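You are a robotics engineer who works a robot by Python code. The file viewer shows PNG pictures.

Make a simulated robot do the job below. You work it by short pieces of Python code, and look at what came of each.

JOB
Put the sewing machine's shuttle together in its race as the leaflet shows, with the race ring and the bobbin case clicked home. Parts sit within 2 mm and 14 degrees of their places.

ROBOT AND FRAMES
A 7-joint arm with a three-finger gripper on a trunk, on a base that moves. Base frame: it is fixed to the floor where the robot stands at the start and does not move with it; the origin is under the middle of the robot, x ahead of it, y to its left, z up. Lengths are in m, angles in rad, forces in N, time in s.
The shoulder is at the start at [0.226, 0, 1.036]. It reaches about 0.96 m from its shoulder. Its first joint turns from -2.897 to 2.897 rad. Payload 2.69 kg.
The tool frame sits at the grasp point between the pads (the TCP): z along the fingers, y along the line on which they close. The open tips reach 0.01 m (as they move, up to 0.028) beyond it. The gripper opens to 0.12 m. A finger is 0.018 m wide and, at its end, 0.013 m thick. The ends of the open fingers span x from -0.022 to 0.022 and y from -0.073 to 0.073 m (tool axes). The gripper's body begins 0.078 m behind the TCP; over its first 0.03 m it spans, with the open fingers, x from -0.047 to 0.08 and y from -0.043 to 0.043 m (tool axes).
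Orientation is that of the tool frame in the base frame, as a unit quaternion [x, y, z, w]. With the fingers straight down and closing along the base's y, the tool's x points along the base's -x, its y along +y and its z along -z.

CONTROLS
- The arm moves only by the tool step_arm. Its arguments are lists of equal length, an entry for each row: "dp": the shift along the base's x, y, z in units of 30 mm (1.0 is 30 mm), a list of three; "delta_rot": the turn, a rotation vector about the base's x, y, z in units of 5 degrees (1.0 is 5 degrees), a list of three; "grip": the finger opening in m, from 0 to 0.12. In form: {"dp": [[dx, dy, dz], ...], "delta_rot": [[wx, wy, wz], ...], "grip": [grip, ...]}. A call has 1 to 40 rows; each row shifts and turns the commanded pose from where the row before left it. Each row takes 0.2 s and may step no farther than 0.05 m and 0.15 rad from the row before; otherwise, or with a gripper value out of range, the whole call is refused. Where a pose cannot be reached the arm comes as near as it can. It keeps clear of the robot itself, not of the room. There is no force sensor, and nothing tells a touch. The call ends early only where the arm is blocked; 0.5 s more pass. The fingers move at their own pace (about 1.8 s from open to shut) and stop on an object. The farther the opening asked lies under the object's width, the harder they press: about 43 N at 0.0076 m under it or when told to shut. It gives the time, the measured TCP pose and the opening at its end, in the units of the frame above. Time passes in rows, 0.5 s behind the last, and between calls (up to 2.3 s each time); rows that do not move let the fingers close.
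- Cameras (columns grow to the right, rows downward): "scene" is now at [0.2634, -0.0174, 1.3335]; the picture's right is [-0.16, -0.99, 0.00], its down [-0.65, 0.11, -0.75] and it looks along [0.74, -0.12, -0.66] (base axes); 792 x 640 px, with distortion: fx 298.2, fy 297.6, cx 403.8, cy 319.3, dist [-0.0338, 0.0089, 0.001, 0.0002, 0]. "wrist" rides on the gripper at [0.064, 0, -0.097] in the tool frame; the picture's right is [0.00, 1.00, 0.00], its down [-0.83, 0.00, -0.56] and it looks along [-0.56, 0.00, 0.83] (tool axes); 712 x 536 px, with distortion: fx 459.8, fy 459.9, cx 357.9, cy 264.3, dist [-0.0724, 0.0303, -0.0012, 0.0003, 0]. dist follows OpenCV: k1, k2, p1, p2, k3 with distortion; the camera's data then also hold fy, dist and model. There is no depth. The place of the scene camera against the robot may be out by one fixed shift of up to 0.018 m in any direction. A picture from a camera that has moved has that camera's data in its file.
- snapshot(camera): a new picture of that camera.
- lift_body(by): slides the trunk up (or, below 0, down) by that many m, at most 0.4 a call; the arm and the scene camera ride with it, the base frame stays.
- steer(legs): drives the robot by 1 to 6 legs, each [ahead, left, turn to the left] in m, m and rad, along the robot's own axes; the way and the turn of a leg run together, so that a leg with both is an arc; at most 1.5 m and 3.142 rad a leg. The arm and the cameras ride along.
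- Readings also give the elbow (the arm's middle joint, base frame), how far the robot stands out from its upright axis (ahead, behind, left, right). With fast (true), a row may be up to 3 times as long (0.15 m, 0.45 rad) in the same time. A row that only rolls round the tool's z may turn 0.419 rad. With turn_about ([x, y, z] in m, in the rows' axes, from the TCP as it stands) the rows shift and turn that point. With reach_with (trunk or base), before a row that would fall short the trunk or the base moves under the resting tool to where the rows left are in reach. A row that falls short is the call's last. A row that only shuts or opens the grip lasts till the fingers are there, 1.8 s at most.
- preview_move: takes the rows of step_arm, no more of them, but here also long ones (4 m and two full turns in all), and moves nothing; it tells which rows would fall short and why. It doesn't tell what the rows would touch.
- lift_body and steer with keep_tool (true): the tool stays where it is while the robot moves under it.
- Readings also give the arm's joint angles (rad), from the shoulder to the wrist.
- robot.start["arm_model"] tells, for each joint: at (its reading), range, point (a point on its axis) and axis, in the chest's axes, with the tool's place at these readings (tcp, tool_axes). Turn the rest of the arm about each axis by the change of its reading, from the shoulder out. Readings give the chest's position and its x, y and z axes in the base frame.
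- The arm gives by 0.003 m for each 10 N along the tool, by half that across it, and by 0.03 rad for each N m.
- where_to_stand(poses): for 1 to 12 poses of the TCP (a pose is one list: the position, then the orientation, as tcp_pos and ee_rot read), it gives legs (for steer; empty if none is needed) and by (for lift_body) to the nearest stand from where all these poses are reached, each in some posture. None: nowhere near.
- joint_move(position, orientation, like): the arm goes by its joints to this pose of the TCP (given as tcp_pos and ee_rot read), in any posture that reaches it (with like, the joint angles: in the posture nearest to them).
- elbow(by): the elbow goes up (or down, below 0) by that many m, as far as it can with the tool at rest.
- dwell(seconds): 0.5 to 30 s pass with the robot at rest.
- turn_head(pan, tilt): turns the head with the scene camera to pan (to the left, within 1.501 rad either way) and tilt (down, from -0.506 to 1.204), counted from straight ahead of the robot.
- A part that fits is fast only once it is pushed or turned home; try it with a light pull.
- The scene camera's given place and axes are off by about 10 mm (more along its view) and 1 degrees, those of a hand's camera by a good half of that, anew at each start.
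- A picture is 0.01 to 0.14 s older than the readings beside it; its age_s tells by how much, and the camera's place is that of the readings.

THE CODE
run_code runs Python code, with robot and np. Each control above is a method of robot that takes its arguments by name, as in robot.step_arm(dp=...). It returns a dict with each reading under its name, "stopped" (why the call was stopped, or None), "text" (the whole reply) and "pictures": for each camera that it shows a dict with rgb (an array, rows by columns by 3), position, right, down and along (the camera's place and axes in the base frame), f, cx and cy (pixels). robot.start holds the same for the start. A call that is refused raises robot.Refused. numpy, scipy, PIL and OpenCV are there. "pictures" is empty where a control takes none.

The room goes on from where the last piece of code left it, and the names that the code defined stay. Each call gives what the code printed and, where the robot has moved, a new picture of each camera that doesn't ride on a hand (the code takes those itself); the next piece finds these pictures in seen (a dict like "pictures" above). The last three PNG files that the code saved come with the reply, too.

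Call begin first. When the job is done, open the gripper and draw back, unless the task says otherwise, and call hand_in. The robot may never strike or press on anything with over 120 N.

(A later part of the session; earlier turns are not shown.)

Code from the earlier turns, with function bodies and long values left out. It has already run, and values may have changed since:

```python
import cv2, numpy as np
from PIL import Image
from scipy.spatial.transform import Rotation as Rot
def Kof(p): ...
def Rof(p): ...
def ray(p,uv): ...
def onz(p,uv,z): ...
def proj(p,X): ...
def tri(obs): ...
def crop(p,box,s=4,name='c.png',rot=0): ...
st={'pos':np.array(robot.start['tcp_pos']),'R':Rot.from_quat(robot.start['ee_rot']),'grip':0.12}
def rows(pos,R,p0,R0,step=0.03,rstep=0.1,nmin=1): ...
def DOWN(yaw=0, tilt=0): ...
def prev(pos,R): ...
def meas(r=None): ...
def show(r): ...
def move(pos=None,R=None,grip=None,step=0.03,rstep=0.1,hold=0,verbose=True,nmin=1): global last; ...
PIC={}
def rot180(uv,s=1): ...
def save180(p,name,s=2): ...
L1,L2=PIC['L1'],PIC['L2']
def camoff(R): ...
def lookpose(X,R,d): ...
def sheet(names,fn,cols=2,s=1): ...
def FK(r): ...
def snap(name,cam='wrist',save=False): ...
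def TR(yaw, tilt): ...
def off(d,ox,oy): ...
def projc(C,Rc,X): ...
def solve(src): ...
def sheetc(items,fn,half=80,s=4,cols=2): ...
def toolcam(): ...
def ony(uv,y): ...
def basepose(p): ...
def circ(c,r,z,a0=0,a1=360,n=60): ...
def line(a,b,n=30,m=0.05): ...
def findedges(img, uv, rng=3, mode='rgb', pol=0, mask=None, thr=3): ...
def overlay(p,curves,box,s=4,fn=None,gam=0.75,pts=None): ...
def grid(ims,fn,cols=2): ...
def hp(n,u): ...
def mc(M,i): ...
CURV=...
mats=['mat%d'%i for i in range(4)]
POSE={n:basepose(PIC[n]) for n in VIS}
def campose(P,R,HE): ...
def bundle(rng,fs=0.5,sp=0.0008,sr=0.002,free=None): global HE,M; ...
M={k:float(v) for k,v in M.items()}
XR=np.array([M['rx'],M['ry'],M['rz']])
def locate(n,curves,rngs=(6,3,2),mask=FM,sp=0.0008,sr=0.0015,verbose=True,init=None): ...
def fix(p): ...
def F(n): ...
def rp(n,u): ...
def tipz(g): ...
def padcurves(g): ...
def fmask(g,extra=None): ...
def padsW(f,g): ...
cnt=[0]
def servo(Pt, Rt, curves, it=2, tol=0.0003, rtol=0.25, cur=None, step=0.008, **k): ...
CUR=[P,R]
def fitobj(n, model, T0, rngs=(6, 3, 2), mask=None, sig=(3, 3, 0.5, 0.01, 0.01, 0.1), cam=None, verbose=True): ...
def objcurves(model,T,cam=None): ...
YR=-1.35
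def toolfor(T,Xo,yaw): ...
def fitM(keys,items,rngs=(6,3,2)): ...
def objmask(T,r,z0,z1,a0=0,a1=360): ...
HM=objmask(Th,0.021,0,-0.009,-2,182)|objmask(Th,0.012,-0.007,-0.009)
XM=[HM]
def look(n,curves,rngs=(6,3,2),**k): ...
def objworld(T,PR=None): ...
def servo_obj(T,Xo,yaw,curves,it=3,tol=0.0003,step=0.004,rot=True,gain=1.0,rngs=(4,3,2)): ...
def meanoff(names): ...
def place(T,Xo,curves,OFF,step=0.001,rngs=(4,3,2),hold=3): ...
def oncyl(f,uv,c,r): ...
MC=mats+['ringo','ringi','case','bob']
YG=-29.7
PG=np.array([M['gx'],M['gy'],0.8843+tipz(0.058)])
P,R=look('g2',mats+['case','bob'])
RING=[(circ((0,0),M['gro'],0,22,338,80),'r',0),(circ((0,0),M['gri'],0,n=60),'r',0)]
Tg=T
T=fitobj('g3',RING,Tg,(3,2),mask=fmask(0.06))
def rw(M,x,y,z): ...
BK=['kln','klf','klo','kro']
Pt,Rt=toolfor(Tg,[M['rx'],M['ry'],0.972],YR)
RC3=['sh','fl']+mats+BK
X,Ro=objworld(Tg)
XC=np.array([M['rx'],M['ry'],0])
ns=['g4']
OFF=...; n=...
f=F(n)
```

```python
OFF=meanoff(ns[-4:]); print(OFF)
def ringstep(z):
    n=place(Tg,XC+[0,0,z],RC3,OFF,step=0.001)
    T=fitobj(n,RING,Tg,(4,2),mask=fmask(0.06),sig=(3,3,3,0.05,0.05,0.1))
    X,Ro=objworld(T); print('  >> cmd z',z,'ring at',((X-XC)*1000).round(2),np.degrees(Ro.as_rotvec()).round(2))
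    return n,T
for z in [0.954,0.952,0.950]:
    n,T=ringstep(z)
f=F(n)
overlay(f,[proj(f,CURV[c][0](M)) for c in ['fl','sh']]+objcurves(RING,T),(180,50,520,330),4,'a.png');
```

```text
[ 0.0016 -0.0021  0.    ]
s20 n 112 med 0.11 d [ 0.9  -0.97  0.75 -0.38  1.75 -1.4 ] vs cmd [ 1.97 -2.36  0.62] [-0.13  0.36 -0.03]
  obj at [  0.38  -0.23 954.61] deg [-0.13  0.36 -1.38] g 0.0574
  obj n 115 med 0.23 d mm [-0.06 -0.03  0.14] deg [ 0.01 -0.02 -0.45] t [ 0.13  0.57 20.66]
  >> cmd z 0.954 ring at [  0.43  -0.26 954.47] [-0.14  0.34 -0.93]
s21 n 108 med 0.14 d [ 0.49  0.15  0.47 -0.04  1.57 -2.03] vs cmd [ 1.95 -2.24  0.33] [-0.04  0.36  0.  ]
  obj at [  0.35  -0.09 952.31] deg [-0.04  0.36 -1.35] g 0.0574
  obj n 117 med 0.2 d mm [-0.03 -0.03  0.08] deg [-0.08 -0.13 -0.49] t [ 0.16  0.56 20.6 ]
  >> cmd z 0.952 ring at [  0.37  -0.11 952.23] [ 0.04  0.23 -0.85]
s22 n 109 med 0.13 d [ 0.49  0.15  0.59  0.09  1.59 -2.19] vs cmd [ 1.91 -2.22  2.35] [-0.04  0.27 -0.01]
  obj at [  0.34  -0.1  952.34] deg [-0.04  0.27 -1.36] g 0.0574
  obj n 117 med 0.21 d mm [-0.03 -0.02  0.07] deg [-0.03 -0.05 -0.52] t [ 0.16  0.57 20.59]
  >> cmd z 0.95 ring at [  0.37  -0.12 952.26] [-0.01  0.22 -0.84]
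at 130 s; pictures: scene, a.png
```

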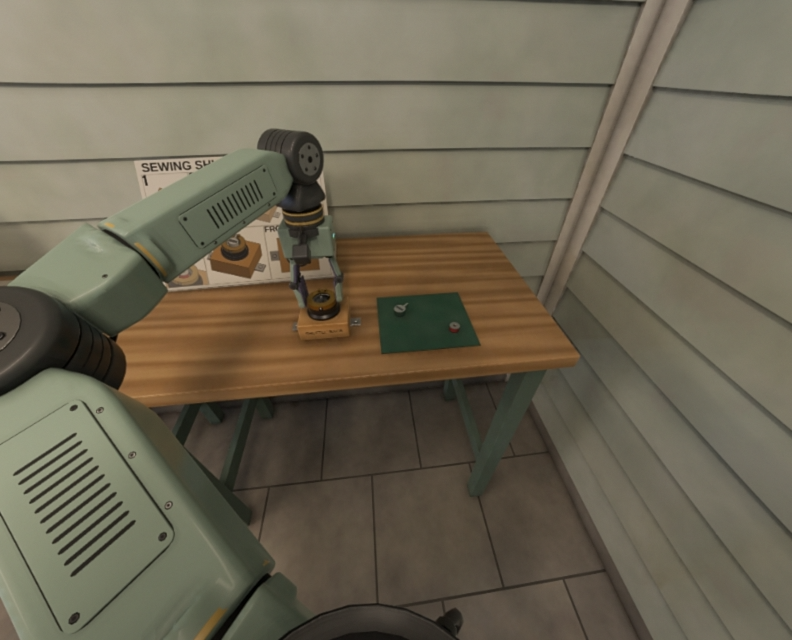

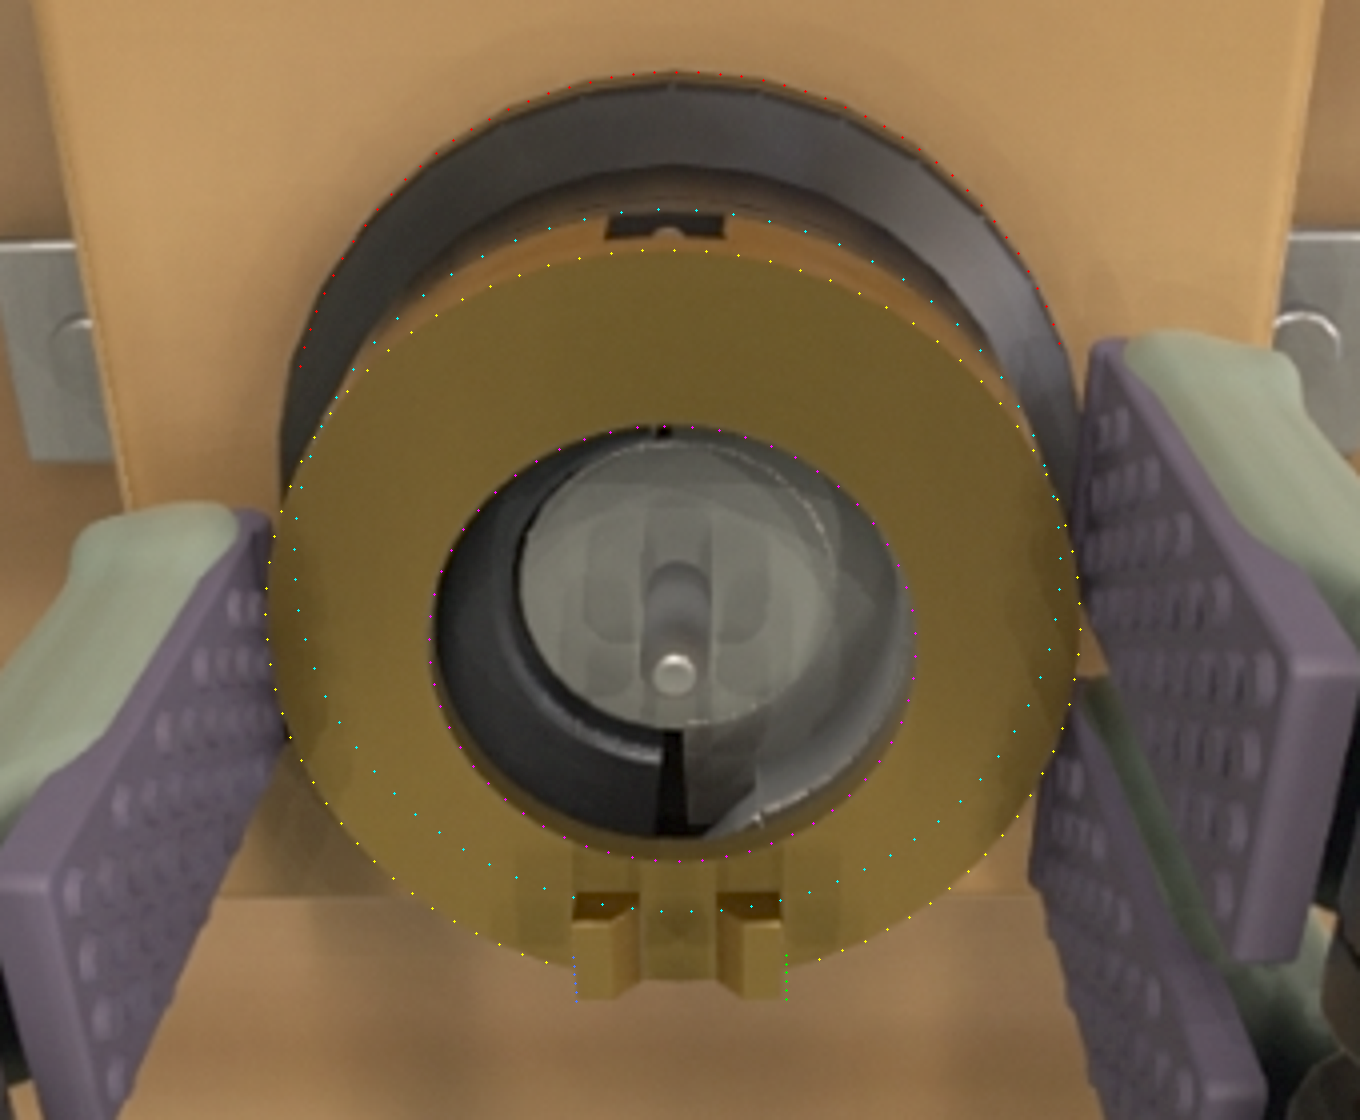

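```python
for z in [0.948,0.9462]:
    n,T=ringstep(z)
for z in [0.952,0.9537]:
    n,T=ringstep(z)
f=F(n)
overlay(f,[proj(f,CURV[c][0](M)) for c in ['fl','sh']]+objcurves(RING,T),(180,50,520,330),4,'a.png');
```

```text
s23 n 109 med 0.11 d [ 0.95  0.08 -0.01 -0.39  1.62 -0.15] vs cmd [ 1.87 -2.2   4.36] [-0.05  0.17 -0.1 ]
  obj at [  0.3   -0.08 952.35] deg [-0.06  0.17 -1.45] g 0.0574
  obj n 116 med 0.21 d mm [-0.02 -0.01  0.04] deg [-0.04  0.05 -0.44] t [ 0.17  0.58 20.55]
  >> cmd z 0.948 ring at [  0.32  -0.09 952.31] [-0.01  0.22 -1.01]
s24 n 109 med 0.12 d [ 0.9   0.05 -0.   -0.31  1.87  0.02] vs cmd [ 1.92 -2.19  6.15] [-0.08  0.21 -0.11]
  obj at [  0.3   -0.08 952.33] deg [-0.08  0.21 -1.46] g 0.0574
  obj n 115 med 0.21 d mm [-0.02 -0.01  0.04] deg [-0.08  0.02 -0.54] t [ 0.16  0.58 20.56]
  >> cmd z 0.9462 ring at [  0.33  -0.09 952.29] [ 0.01  0.22 -0.92]
s25 n 108 med 0.15 d [ 0.85 -0.97  0.57 -1.53  2.01 -1.17] vs cmd [ 1.96 -2.28  0.4 ] [-0.04  0.33 -0.03]
  obj at [  0.31  -0.14 952.38] deg [-0.04  0.33 -1.38] g 0.0574
  obj n 115 med 0.19 d mm [-0.02 -0.03  0.05] deg [-0.12 -0.11 -0.53] t [ 0.17  0.56 20.57]
  >> cmd z 0.952 ring at [  0.33  -0.17 952.33] [ 0.08  0.22 -0.84]
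s26 n 108 med 0.14 d [ 0.82 -0.98  0.48 -1.62  2.06 -1.19] vs cmd [ 1.93 -2.27 -1.33] [-0.04  0.36 -0.03]
  obj at [  0.32  -0.14 952.36] deg [-0.04  0.36 -1.38] g 0.0574
  obj n 115 med 0.18 d mm [-0.01 -0.03  0.04] deg [-0.11 -0.13 -0.55] t [ 0.18  0.56 20.56]
  >> cmd z 0.9537 ring at [  0.33  -0.17 952.31] [ 0.07  0.23 -0.84]
at 136 s; pictures: scene, a.png
```

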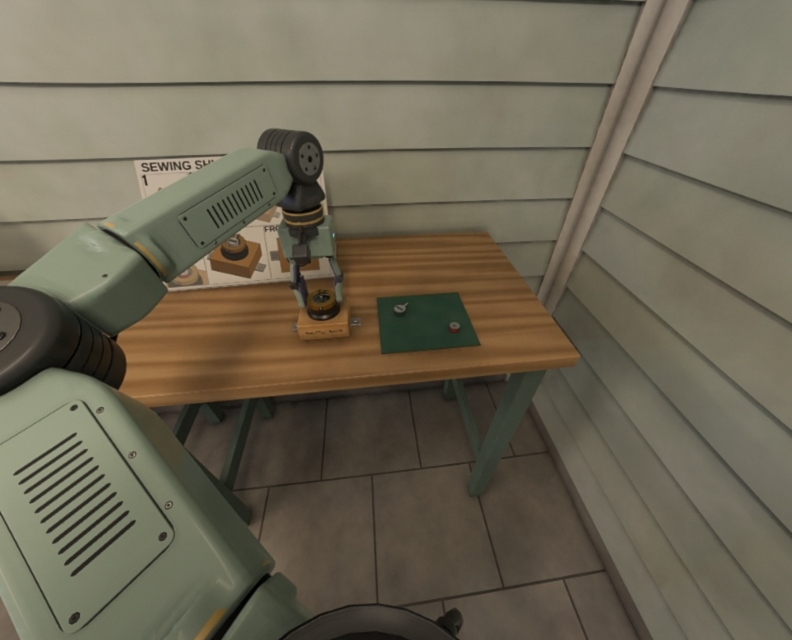

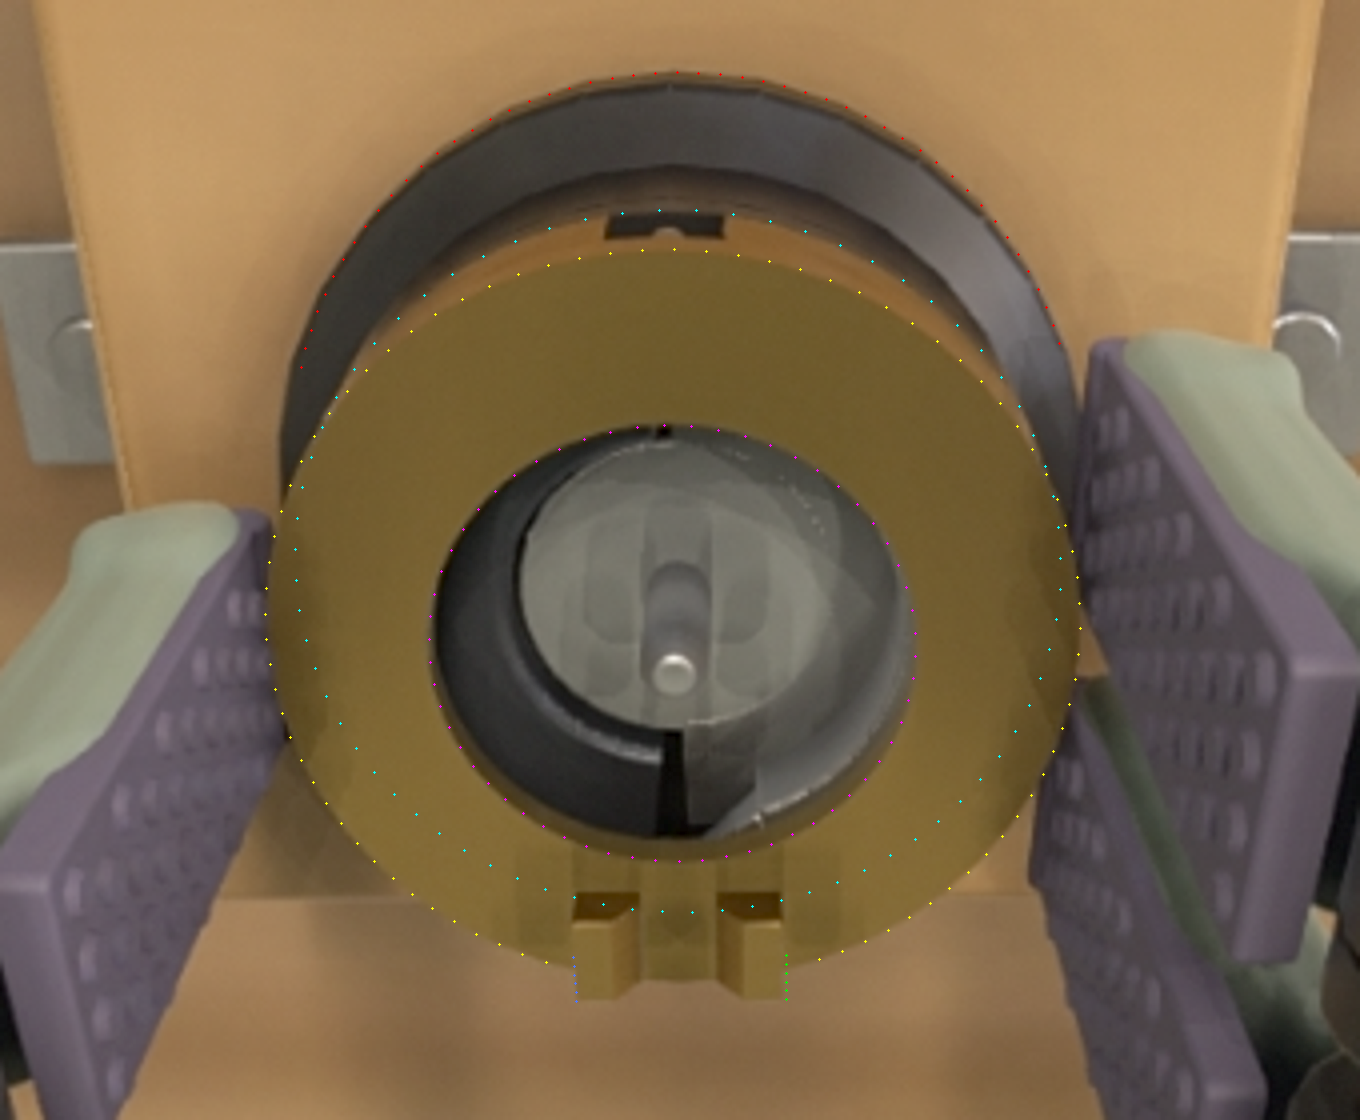

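```python
for z in [0.9548,0.9515]:
    n,T=ringstep(z)
```

```text
s27 n 116 med 0.1 d [ 1.54 -0.67 -0.35 -0.92  0.34 -0.02] vs cmd [ 2.05 -2.14  0.52] [-0.12  0.38 -0.03]
  obj at [  0.45  -0.04 955.3 ] deg [-0.12  0.38 -1.38] g 0.0574
  obj n 116 med 0.24 d mm [-0.01 -0.02  0.1 ] deg [-0.02 -0.27 -0.38] t [ 0.17  0.57 20.61]
  >> cmd z 0.9548 ring at [  0.46  -0.06 955.2 ] [-0.11  0.11 -1.  ]
s28 n 108 med 0.11 d [ 0.27 -1.06 -0.57 -1.11  1.36 -0.97] vs cmd [ 1.44 -2.2   0.8 ] [-0.08  0.34 -0.01]
  obj at [ -0.15  -0.06 952.28] deg [-0.09  0.34 -1.36] g 0.0574
  obj n 117 med 0.2 d mm [-0.02 -0.04  0.06] deg [-0.15 -0.1  -0.45] t [ 0.17  0.55 20.57]
  >> cmd z 0.9515 ring at [ -0.13  -0.1  952.23] [ 0.06  0.24 -0.91]
at 138 s; pictures: scene
```

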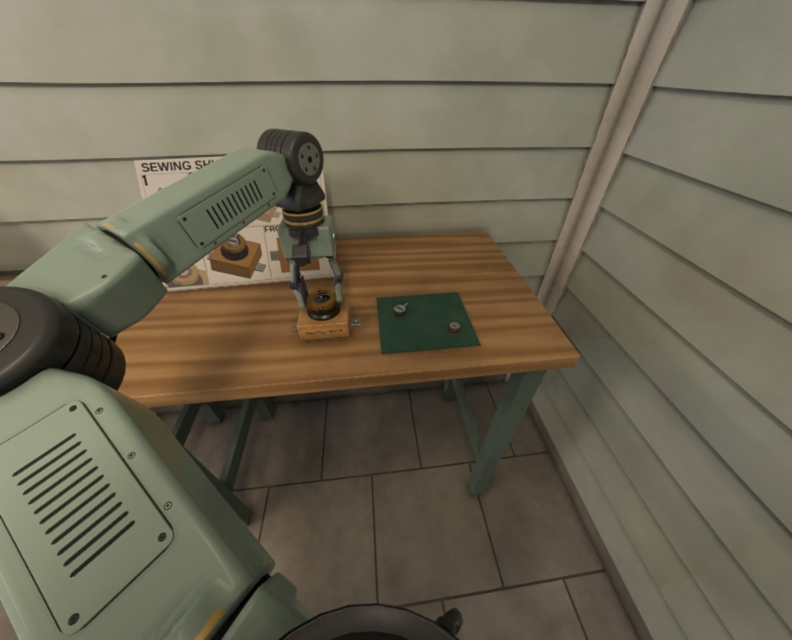

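```python
for z in [0.952,0.9537]:
    n,T=ringstep(z)
```

```text
s29 n 108 med 0.1 d [ 0.26 -1.09 -0.54 -1.13  1.28 -0.83] vs cmd [ 1.47 -2.19  0.29] [-0.07  0.38 -0.01]
  obj at [ -0.14  -0.06 952.27] deg [-0.07  0.37 -1.36] g 0.0574
  obj n 118 med 0.2 d mm [-0.03 -0.03  0.09] deg [-0.15 -0.13 -0.49] t [ 0.15  0.56 20.61]
  >> cmd z 0.952 ring at [ -0.11  -0.09 952.18] [ 0.08  0.24 -0.87]
s30 n 109 med 0.13 d [-0.1   0.08  0.65 -0.79  2.12 -0.17] vs cmd [ 1.48 -2.23  0.43] [-0.08  0.38 -0.02]
  obj at [ -0.12  -0.12 954.11] deg [-0.09  0.38 -1.37] g 0.0574
  obj n 117 med 0.21 d mm [-0.04 -0.03  0.11] deg [-0.08 -0.17 -0.57] t [ 0.15  0.56 20.62]
  >> cmd z 0.9537 ring at [ -0.09  -0.15 954.  ] [-0.01  0.2  -0.8 ]
at 140 s; pictures: scene
```

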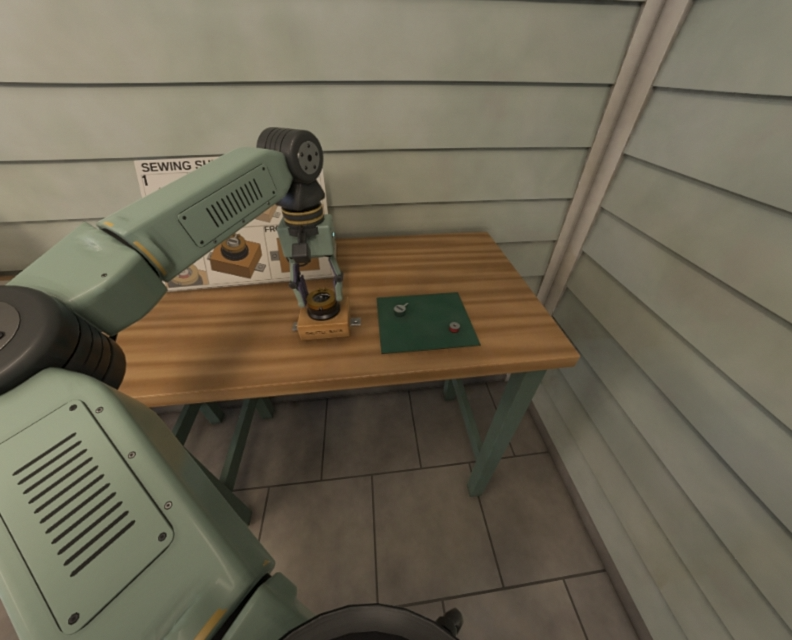

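```python
for z in [0.9515,0.9462,0.952]:
    n,T=ringstep(z)
last=robot.dwell(seconds=2.0)
n,T=ringstep(0.9535)
last=robot.dwell(seconds=2.0)
CUR[:]=look('g5',RC3,(4,3,2)); X,Ro=objworld(Tg); print('after wait',((X-XC)*1000).round(2))
```

```text
s31 n 108 med 0.12 d [ 0.79 -0.52  0.33  0.11  1.51 -1.97] vs cmd [ 2.37 -2.31  0.75] [-0.08  0.4  -0.03]
  obj at [  0.76  -0.19 952.23] deg [-0.08  0.4  -1.38] g 0.0574
  obj n 118 med 0.2 d mm [-0.02 -0.02  0.08] deg [-0.09 -0.22 -0.33] t [ 0.17  0.57 20.6 ]
  >> cmd z 0.9515 ring at [  0.77  -0.21 952.15] [ 0.    0.19 -1.05]
s32 n 108 med 0.1 d [ 0.54 -0.64 -0.22 -1.54  1.05 -0.44] vs cmd [ 1.61 -2.35  6.06] [-0.07 -0.21 -0.03]
  obj at [  0.23  -0.22 952.24] deg [-0.06 -0.22 -1.38] g 0.0574
  obj n 116 med 0.2 d mm [-0.08 -0.04  0.07] deg [-0.14  0.39 -0.61] t [ 0.11  0.55 20.58]
  >> cmd z 0.9462 ring at [  0.31  -0.27 952.17] [ 0.09  0.17 -0.78]
s33 n 110 med 0.11 d [-0.89 -1.25  0.03 -0.89  1.46 -0.62] vs cmd [ 2.37 -1.75  0.22] [-0.09  0.24 -0.03]
  obj at [  0.61   0.37 952.2 ] deg [-0.09  0.24 -1.38] g 0.0574
  obj n 116 med 0.2 d mm [-0.03 -0.03 -0.01] deg [-0.13 -0.   -0.44] t [ 0.16  0.56 20.51]
  >> cmd z 0.952 ring at [  0.64   0.34 952.21] [ 0.03  0.23 -0.94]
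s34 n 110 med 0.13 d [ 1.12 -1.34 -0.93 -0.03  2.57 -0.81] vs cmd [ 2.24 -1.81  0.61] [-0.09  0.18 -0.02]
  obj at [  0.66   0.32 954.09] deg [-0.09  0.18 -1.37] g 0.0574
  obj n 117 med 0.23 d mm [-0.04 -0.03  0.04] deg [-0.09 -0.09 -0.43] t [ 0.15  0.56 20.56]
  >> cmd z 0.9535 ring at [  0.69   0.29 954.05] [-0.    0.08 -0.94]
g5 n 109 med 0.14 d [ 1.09 -1.28 -0.87 -0.01  2.4  -1.03] vs cmd [ 2.2  -1.74  0.56] [-0.09  0.17 -0.03]
after wait [  0.63   0.39 954.05]
at 150 s; pictures: scene
```

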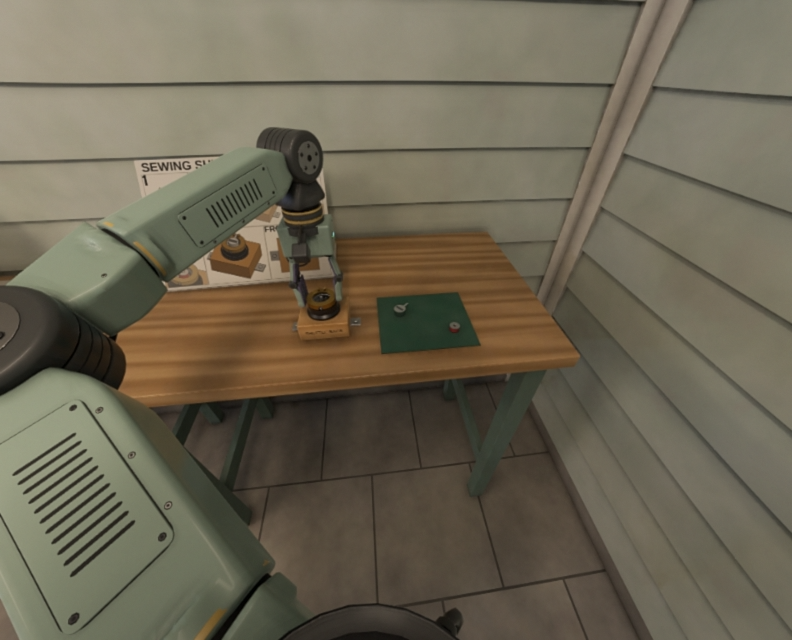

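```python
OFF=np.array([0.0019,-0.0021,0.0002])
for z in [0.9515,0.946,0.942]:
    n,T=ringstep(z)
last=robot.dwell(seconds=1.0)
n,T=ringstep(0.952)
last=robot.dwell(seconds=2.0)
for z in [0.9530,0.954]:
    n,T=ringstep(z)
```

```text
s35 n 110 med 0.13 d [ 0.41 -1.18 -0.18 -0.48  2.38 -0.06] vs cmd [ 2.51 -1.58  1.25] [-0.25  0.25 -0.1 ]
  obj at [  0.58   0.46 952.55] deg [-0.25  0.24 -1.45] g 0.0574
  obj n 118 med 0.19 d mm [-0.03 -0.04  0.03] deg [-0.16 -0.06 -0.45] t [ 0.15  0.55 20.54]
  >> cmd z 0.9515 ring at [  0.61   0.42 952.52] [-0.1   0.18 -1.01]
s36 n 110 med 0.12 d [-0.12 -1.14  0.57 -0.69  1.87 -0.41] vs cmd [ 2.14 -1.77  6.31] [-0.14 -0.07 -0.01]
  obj at [  0.35   0.37 952.11] deg [-0.14 -0.07 -1.36] g 0.0574
  obj n 115 med 0.19 d mm [-0.03 -0.03 -0.1 ] deg [-0.14  0.38 -0.53] t [ 0.15  0.56 20.41]
  >> cmd z 0.946 ring at [  0.38   0.34 952.22] [ 0.01  0.31 -0.84]
s37 n 82 med 0.11 d [ 2.17 -0.58  0.24 -0.68  0.1  -0.84] vs cmd [ 2.02 -1.87  8.33] [ 0.02 -0.22 -0.1 ]
  obj at [  0.17   0.29 950.14] deg [ 0.02 -0.22 -1.45] g 0.0574
  obj n 112 med 0.2 d mm [-0.15 -0.02 -2.07] deg [ 0.04  0.37 -0.75] t [ 0.04  0.57 18.45]
  >> cmd z 0.942 ring at [  0.31   0.26 952.2 ] [-0.01  0.15 -0.69]
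s38 n 110 med 0.15 d [ 0.59 -0.9   1.04 -0.54  2.07  0.01] vs cmd [ 2.37 -1.72  0.29] [-0.08  0.2  -0.06]
  obj at [  0.32   0.34 952.09] deg [-0.08  0.2  -1.41] g 0.0574
  obj n 112 med 0.2 d mm [-0.13 -0.04 -2.14] deg [-0.04  0.08 -0.76] t [ 0.06  0.55 18.38]
  >> cmd z 0.952 ring at [  0.46   0.3  954.23] [-0.04  0.28 -0.65]
s39 n 109 med 0.1 d [ 0.23 -0.29  1.02 -0.57  1.02 -1.65] vs cmd [ 2.21 -2.86  0.67] [-0.06  0.24 -0.02]
  obj at [  0.3   -0.75 953.47] deg [-0.06  0.23 -1.37] g 0.0574
  obj n 110 med 0.21 d mm [-0.12 -0.02 -2.14] deg [-0.01  0.07 -0.77] t [ 0.06  0.57 18.37]
  >> cmd z 0.953 ring at [  0.43  -0.77 955.62] [-0.05  0.3  -0.59]
s40 n 116 med 0.14 d [ 0.08  0.13  0.13 -1.89  0.68 -0.45] vs cmd [ 2.24 -2.88  1.18] [-0.06  0.22 -0.02]
  obj at [  0.35  -0.78 954.98] deg [-0.06  0.22 -1.37] g 0.0574
  obj n 95 med 0.27 d mm [-0.13 -0.06 -0.38] deg [ 0.1   3.97 -0.12] t [ 0.05  0.53 20.14]
  >> cmd z 0.954 ring at [  0.48  -0.84 955.36] [-0.09  4.19 -1.24]
at 163 s; pictures: scene
```

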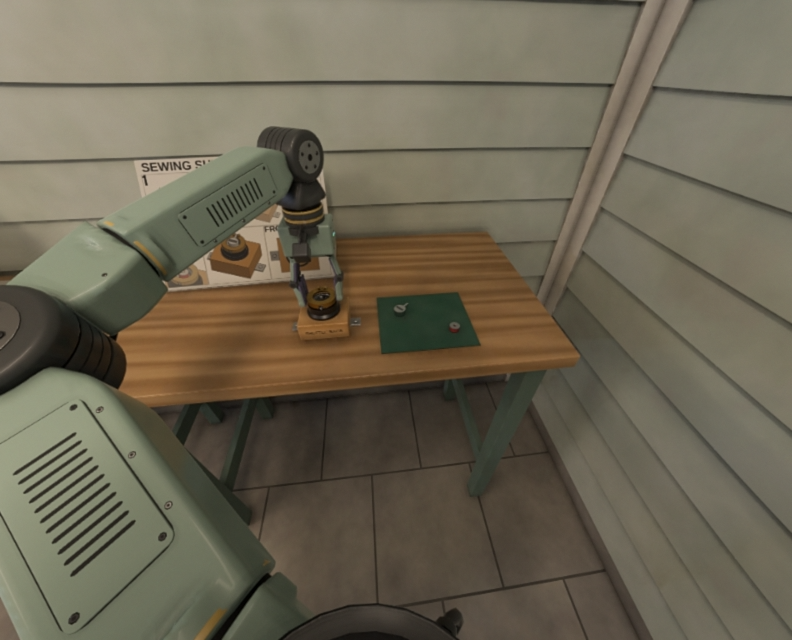

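```python
ims=[]
for n in ['s37','s38','s39','s40']:
    T=fitobj(n,RING,(Tg[0]-[0,0,0.002],Tg[1]),(6,4,2),mask=fmask(0.06),sig=(3,3,3,0.1,0.1,0.1))
    X,Ro=objworld(T,POSE[n]); print(n,'ring at',((X-XC)*1000).round(2),np.degrees(Ro.as_rotvec()).round(2))
    ims.append(overlay(PIC[n],objcurves(RING,T),(230,80,470,320),3))
grid(ims,'a.png')
```

```text
obj n 113 med 0.2 d mm [-0.13 -0.02 -0.12] deg [ 0.03  0.45 -0.73] t [ 0.05  0.57 18.4 ]
s37 ring at [  0.29   0.26 952.25] [-0.    0.24 -0.72]
  obj n 112 med 0.22 d mm [-0.12 -0.04 -0.15] deg [-0.03  0.1  -0.65] t [ 0.06  0.56 18.37]
s38 ring at [  0.45   0.3  954.24] [-0.05  0.3  -0.76]
  obj n 110 med 0.22 d mm [-0.11 -0.02 -0.17] deg [-0.01  0.11 -0.73] t [ 0.07  0.57 18.35]
s39 ring at [  0.42  -0.77 955.64] [-0.05  0.35 -0.64]
  obj n 111 med 0.23 d mm [-0.1  -0.02 -0.22] deg [ 0.01  0.18 -0.77] t [ 0.09  0.57 18.3 ]
s40 ring at [  0.45  -0.81 957.2 ] [-0.06  0.4  -0.59]
at 163 s; pictures: a.png
```

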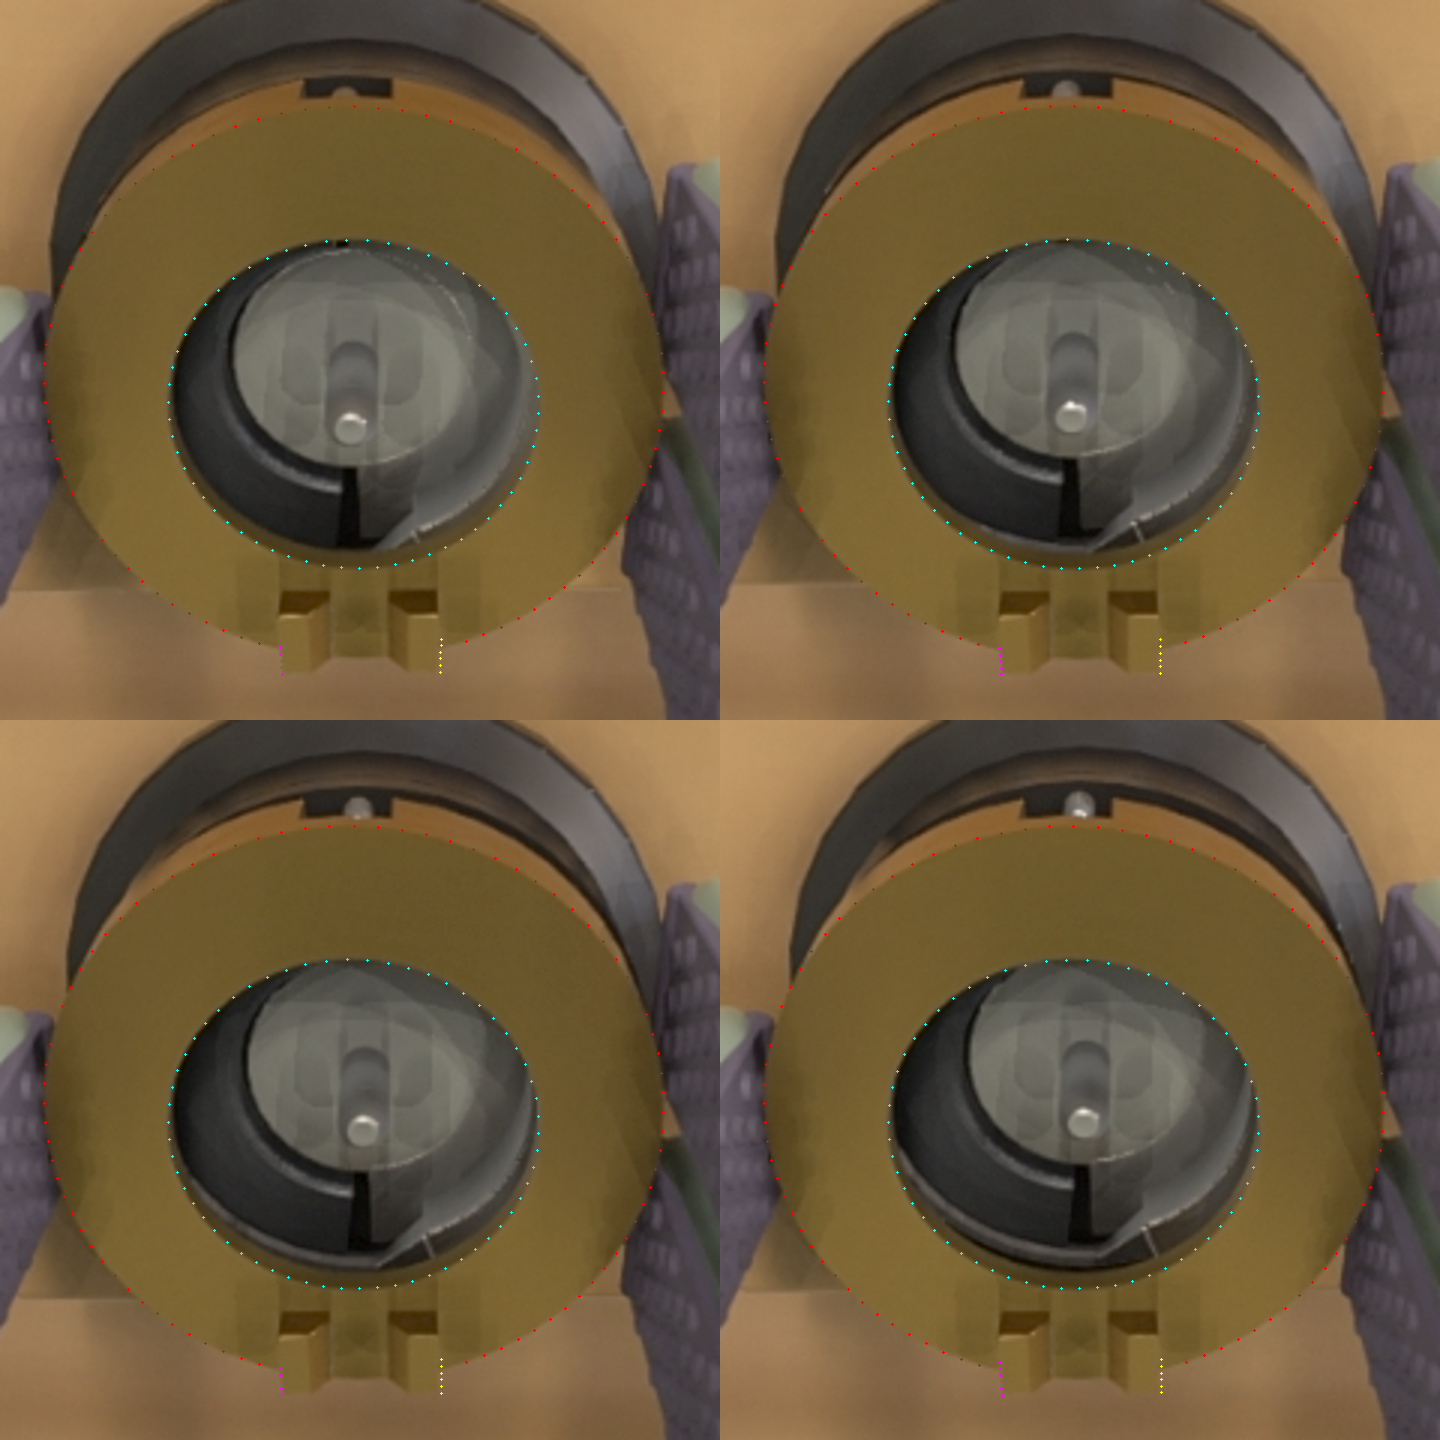

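```python
Tg=(np.array([0.00006,0.00057,0.01837]),Tg[1]); XM[0]=objmask(Tg,0.029,0.0,-0.009)
def probe(T0,model,z,curves,xy=None,g=None):
    P,R=CUR
    tgt=np.array([*(XC[:2] if xy is None else xy),z])
    move(tgt-R.apply(T0[0])-OFF,hold=2,step=0.001,verbose=False)
    cnt[0]+=1; n='s%d'%cnt[0]; CUR[:]=look(n,curves,(4,2),verbose=False)
    T=fitobj(n,model,T0,(5,2),mask=fmask(last['grip_width']+0.002),sig=(2,2,3,0.02,0.02,0.05),verbose=False)
    X,Ro=objworld(T); Xh,_=objworld(T0)
    print(n,'cmd %.1f hand %.2f  obj'%(z*1000,Xh[2]*1000),((X-XC)*1000).round(2),'hand-cmd %.2f'%((Xh[2]-z)*1000),np.degrees(Ro.as_rotvec()).round(1),'g',last['grip_width'])
    return n,T
OFF=np.array([0.0021,-0.0022,0.0003])
for z in np.arange(0.9560,0.9499,-0.0004): probe(Tg,RING,z,RC3)
print('up')
for z in np.arange(0.9512,0.9553,0.0004): probe(Tg,RING,z,RC3)
```

```text
s41 cmd 956.0 hand 957.03  obj [  0.41  -0.76 957.06] hand-cmd 1.03 [-0.   0.3 -0.6] g 0.0574
s42 cmd 955.6 hand 955.73  obj [  0.41  -0.71 955.76] hand-cmd 0.13 [-0.1  0.3 -0.7] g 0.0574
s43 cmd 955.2 hand 955.75  obj [  0.43  -0.74 955.79] hand-cmd 0.55 [-0.   0.3 -0.6] g 0.0574
s44 cmd 954.8 hand 954.46  obj [  0.51  -0.75 954.45] hand-cmd -0.34 [-0.1  0.3 -0.7] g 0.0574
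s45 cmd 954.4 hand 954.13  obj [  0.71   0.34 954.12] hand-cmd -0.27 [-0.1  0.2 -0.7] g 0.0574
s46 cmd 954.0 hand 954.16  obj [  0.7    0.24 954.16] hand-cmd 0.16 [-0.1  0.3 -0.6] g 0.0574
s47 cmd 953.6 hand 954.17  obj [  0.71   0.27 954.15] hand-cmd 0.57 [-0.1  0.3 -0.6] g 0.0574
s48 cmd 953.2 hand 953.98  obj [ -0.16   0.43 953.93] hand-cmd 0.78 [-0.1  0.3 -0.7] g 0.0574
s49 cmd 952.8 hand 952.72  obj [ -0.14  -0.23 952.69] hand-cmd -0.08 [ 0.   0.2 -0.6] g 0.0574
s50 cmd 952.4 hand 952.75  obj [ -0.15  -0.27 952.72] hand-cmd 0.35 [-0.   0.2 -0.6] g 0.0574
s51 cmd 952.0 hand 952.74  obj [ -0.12  -0.29 952.73] hand-cmd 0.74 [-0.   0.2 -0.5] g 0.0574
s52 cmd 951.6 hand 952.70  obj [ -0.07  -0.27 952.67] hand-cmd 1.10 [-0.   0.2 -0.5] g 0.0574
s53 cmd 951.2 hand 952.14  obj [ -0.01   0.07 952.17] hand-cmd 0.94 [ 0.   0.2 -0.6] g 0.0574
s54 cmd 950.8 hand 952.10  obj [  0.04   0.08 952.11] hand-cmd 1.30 [ 0.1  0.2 -0.6] g 0.0574
s55 cmd 950.4 hand 952.10  obj [  0.03   0.09 952.13] hand-cmd 1.70 [ 0.1  0.2 -0.7] g 0.0574
s56 cmd 950.0 hand 952.10  obj [  0.02   0.09 952.14] hand-cmd 2.10 [ 0.   0.2 -0.6] g 0.0574
up
s57 cmd 951.2 hand 952.13  obj [  0.74   0.14 952.22] hand-cmd 0.93 [-0.   0.3 -0.7] g 0.0574
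s58 cmd 951.6 hand 952.13  obj [  0.09   0.2  952.19] hand-cmd 0.53 [-0.   0.3 -0.6] g 0.0574
s59 cmd 952.0 hand 952.91  obj [  0.     0.1  952.88] hand-cmd 0.91 [ 0.   0.2 -0.6] g 0.0574
s60 cmd 952.4 hand 952.89  obj [  0.23   0.6  952.86] hand-cmd 0.49 [-0.1  0.1 -0.7] g 0.0574
s61 cmd 952.8 hand 953.57  obj [  0.25   0.88 953.55] hand-cmd 0.77 [-0.1  0.1 -0.6] g 0.0574
s62 cmd 953.2 hand 953.65  obj [  0.25   0.73 953.61] hand-cmd 0.45 [-0.1  0.1 -0.7] g 0.0574
s63 cmd 953.6 hand 954.41  obj [  0.11  -0.28 954.48] hand-cmd 0.81 [-0.1  0.3 -0.6] g 0.0574
s64 cmd 954.0 hand 954.37  obj [  0.13  -0.21 954.39] hand-cmd 0.37 [-0.1  0.2 -0.7] g 0.0574
s65 cmd 954.4 hand 954.38  obj [  0.13  -0.22 954.39] hand-cmd -0.02 [-0.2  0.2 -0.6] g 0.0574
s66 cmd 954.8 hand 955.19  obj [  0.15  -0.33 955.27] hand-cmd 0.39 [-0.1  0.3 -0.6] g 0.0574
s67 cmd 955.2 hand 955.16  obj [  0.14  -0.29 955.21] hand-cmd -0.04 [-0.1  0.3 -0.6] g 0.0574
at 182 s; pictures: scene
```

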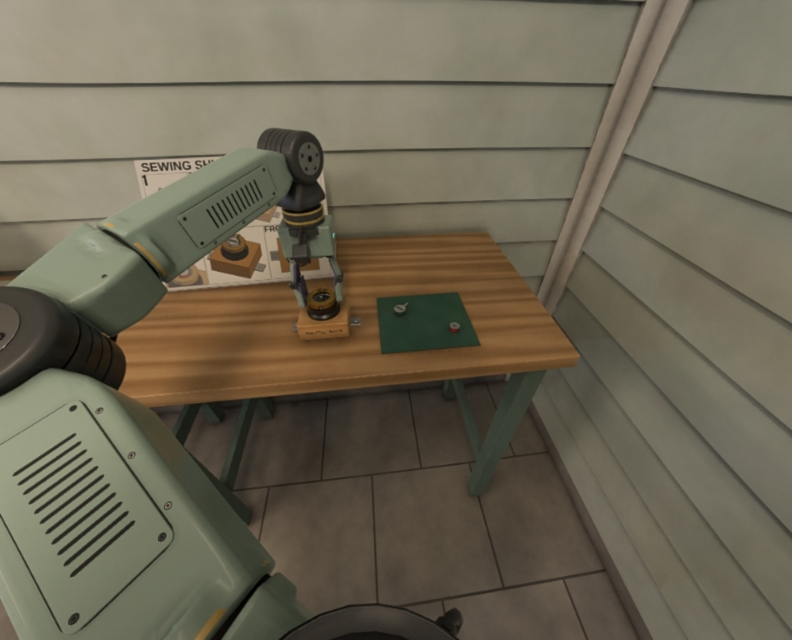

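```python
probe(Tg,RING,0.953,RC3); probe(Tg,RING,0.9513,RC3)
move(grip=0.07,hold=2)
move(st['pos']+[0,0,0.03],step=0.006)
move(st['pos']+[0,0,0.01],grip=0.12,hold=4)
XM[0]=np.zeros_like(HM)
RC4=['fl']+mats+BK
R=DOWN(0,45); P=lookpose(XR+[0,0,0.003],R,0.175); print(P)
move(P+[0,0,0.03],R); move(P,R,hold=3,step=0.01); look('g6',RC4)
f=F('g6'); u=proj(f,XR)[0]
T=fitobj('g6',RING,(np.array([M['rx'],M['ry'],0.9522]),Rot.from_euler('z',YR,degrees=True)),(4,3,2),cam=f,sig=(1,1,2,0.02,0.02,0.1))
overlay(f,[proj(f,circ(XC,0.029,0.9431,100,260,20))],(u[0]-120,u[1]-100,u[0]+120,u[1]+70),6,'a.png');
im=np.array(Image.fromarray(L2['rgb']).rotate(180))
crop(im,(240,300,380,430),8,'b.png')
```

```text
s68 cmd 953.0 hand 953.55  obj [ -0.74   0.07 953.54] hand-cmd 0.55 [-0.1  0.1 -0.6] g 0.0574
s69 cmd 951.3 hand 952.11  obj [  0.39  -0.19 952.18] hand-cmd 0.81 [ 0.   0.1 -0.6] g 0.0574
t 185.2 tcp [0.7698 0.0714 0.9701] err [ 3.0434 -2.6284  0.7297] rerr [-0.05  0.17 -0.16] g 0.0694 stop None q [-0.915, 1.827, 1.407, 1.506, 1.321, 1.747, 2.543]
t 186.9 tcp [0.7685 0.0732 1.0015] err [ 1.7434 -0.8284  2.1297] rerr [-0.05  0.17 -0.16] g 0.0694 stop None q [-0.904, 1.868, 1.374, 1.464, 1.29, 1.791, 2.557]
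t 187.9 tcp [0.7685 0.0728 1.0105] err [ 1.7434 -1.2284  1.1297] rerr [-0.05  0.06 -0.16] g 0.1201 stop None q [-0.901, 1.88, 1.365, 1.449, 1.281, 1.805, 2.562]
[0.711  0.0724 0.9589]
t 190.0 tcp [0.7136 0.0705 0.9884] err [ 2.6145 -1.8842 -0.5082] rerr [ 0.13 -0.13 -0.32] g 0.1201 stop None q [-1.407, 1.709, 1.257, 2.332, 1.909, 1.255, 2.114]
t 191.5 tcp [0.7124 0.0705 0.9581] err [ 1.4145 -1.8842 -0.8082] rerr [ 0.19 -0.03 -0.17] g 0.1201 stop None q [-1.414, 1.677, 1.328, 2.358, 1.988, 1.23, 2.093]
g6 n 123 med 0.19 d [ 0.65  0.1   0.03 -2.17  2.34 -1.42] vs cmd [ 1.89 -1.18  0.2 ] [-0.19  0.18 -0.27]
  obj n 127 med 0.12 d mm [ 0.59 -0.14  0.24] deg [-0.01  0.27 -0.29] t [769.36  72.24 952.44]
at 192 s; pictures: scene, a.png, b.png
```

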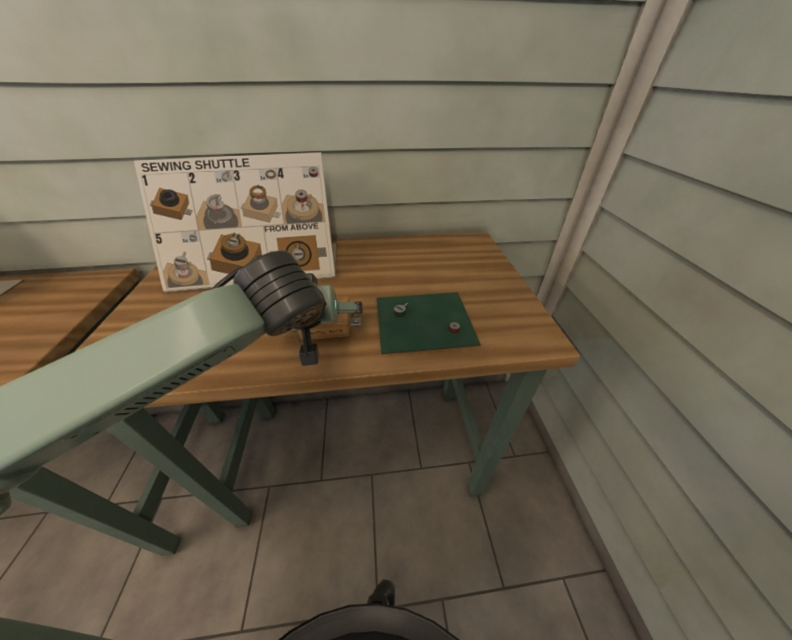

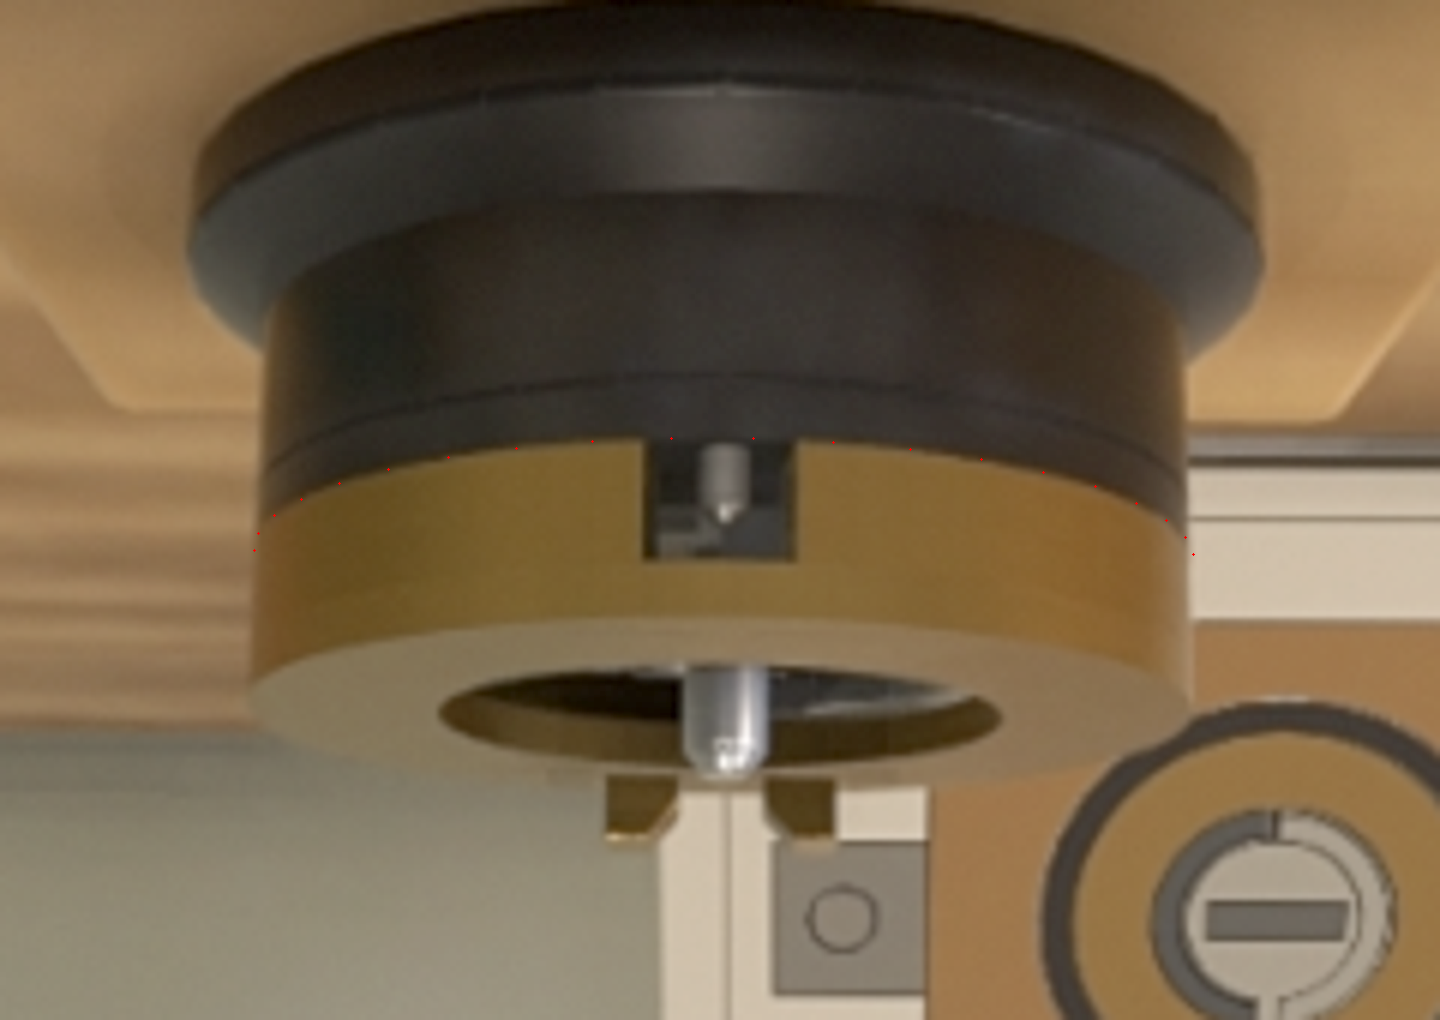

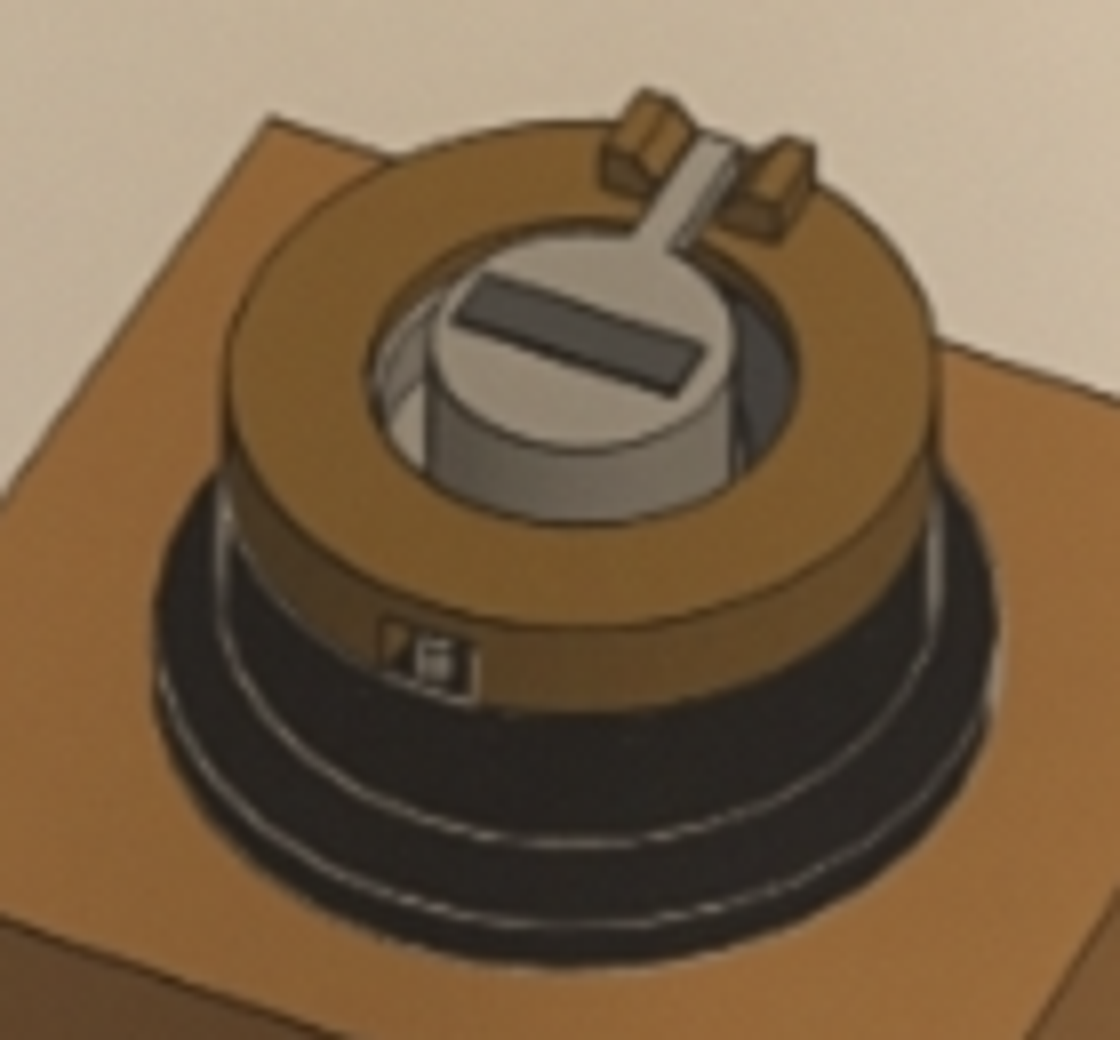

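```python
move(st['pos']+[0,0,0.05])
RT=DOWN(YR,0)
move([M['rx']-0.002,M['ry']+0.002,1.01],RT,grip=0.036)
move([M['rx']-0.002,M['ry']+0.002,0.987],hold=3,step=0.006)
RW=Rot.from_euler('z',YR,degrees=True)
def ringmask():
    P,R=basepose(PIC[list(PIC)[-1]])
    return objmask((R.inv().apply(XC+[0,0,0.9522]-P),R.inv()*RW),0.029,0,-0.009)
def lookring(n,verbose=True):
    snap(n); CUR[:]=locate(n,RC4,(4,2),mask=fmask(last['grip_width'])|ringmask(),verbose=False)
    f=F(n)
    T=fitobj(n,RING,(XC+[0,0,0.9522],RW),(5,3,2),mask=fmask(last['grip_width']+0.002),cam=f,sig=(2,2,2,0.02,0.02,0.05),verbose=False)
    P,R=CUR
    if verbose: print(n,'tcp',((P-XC)*1000).round(2),'vs cmd',((P-st['pos'])*1000).round(2),'ring',((T[0]-XC)*1000).round(2),np.degrees(T[1].as_rotvec()).round(2),'g',last['grip_width'])
    return T
T=lookring('g7')
OFF=CUR[0]-st['pos']
for z in [0.982,0.979,0.976,0.972]:
    move(XC+[0,0,z]-OFF,hold=2,step=0.0015,verbose=False); T=lookring('p%d'%(z*1000))
f=F('p972')
overlay(f,objcurves(RING,T,f),(180,50,520,330),4,'a.png');
```

```text
t 192.3 tcp [0.7135 0.0715 1.0111] err [ 2.5145 -0.8842  2.1918] rerr [ 0.13  0.08 -0.32] g 0.1201 stop None q [-1.408, 1.745, 1.201, 2.304, 1.838, 1.267, 2.138]
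t 194.4 tcp [0.7693 0.072  1.01  ] err [ 2.5262 -2.3842  0.    ] rerr [ 0.11 -0.   -0.25] g 0.0361 stop None q [-0.901, 1.902, 1.391, 1.443, 1.258, 1.784, 2.56]
t 195.9 tcp [0.7681 0.0726 0.9866] err [ 1.3262 -1.7842 -0.4   ] rerr [-0.11  0.12 -0.25] g 0.0361 stop None q [-0.916, 1.871, 1.408, 1.485, 1.281, 1.749, 2.548]
g7 tcp [ -0.02   0.32 987.  ] vs cmd [ 1.98 -1.68 -0.  ] ring [  0.52  -0.22 951.81] [-0.12 -0.22 -0.9 ] g 0.0361
p982 tcp [  1.09   1.06 981.19] vs cmd [ 3.07 -0.62 -0.82] ring [  0.47  -0.14 952.12] [-0.14  0.19 -1.41] g 0.0361
p979 tcp [  0.78  -0.08 980.39] vs cmd [ 2.76 -1.76  1.38] ring [  0.5   -0.17 951.99] [-0.04  0.01 -1.27] g 0.0361
p976 tcp [  0.59  -0.08 980.34] vs cmd [ 2.56 -1.76  4.33] ring [  0.38  -0.11 952.09] [ 0.03 -0.02 -1.23] g 0.0361
p972 tcp [  0.53  -0.18 980.26] vs cmd [ 2.51 -1.85  8.26] ring [  0.31  -0.09 952.27] [ 0.08  0.15 -1.06] g 0.0361
at 201 s; pictures: scene, a.png
```

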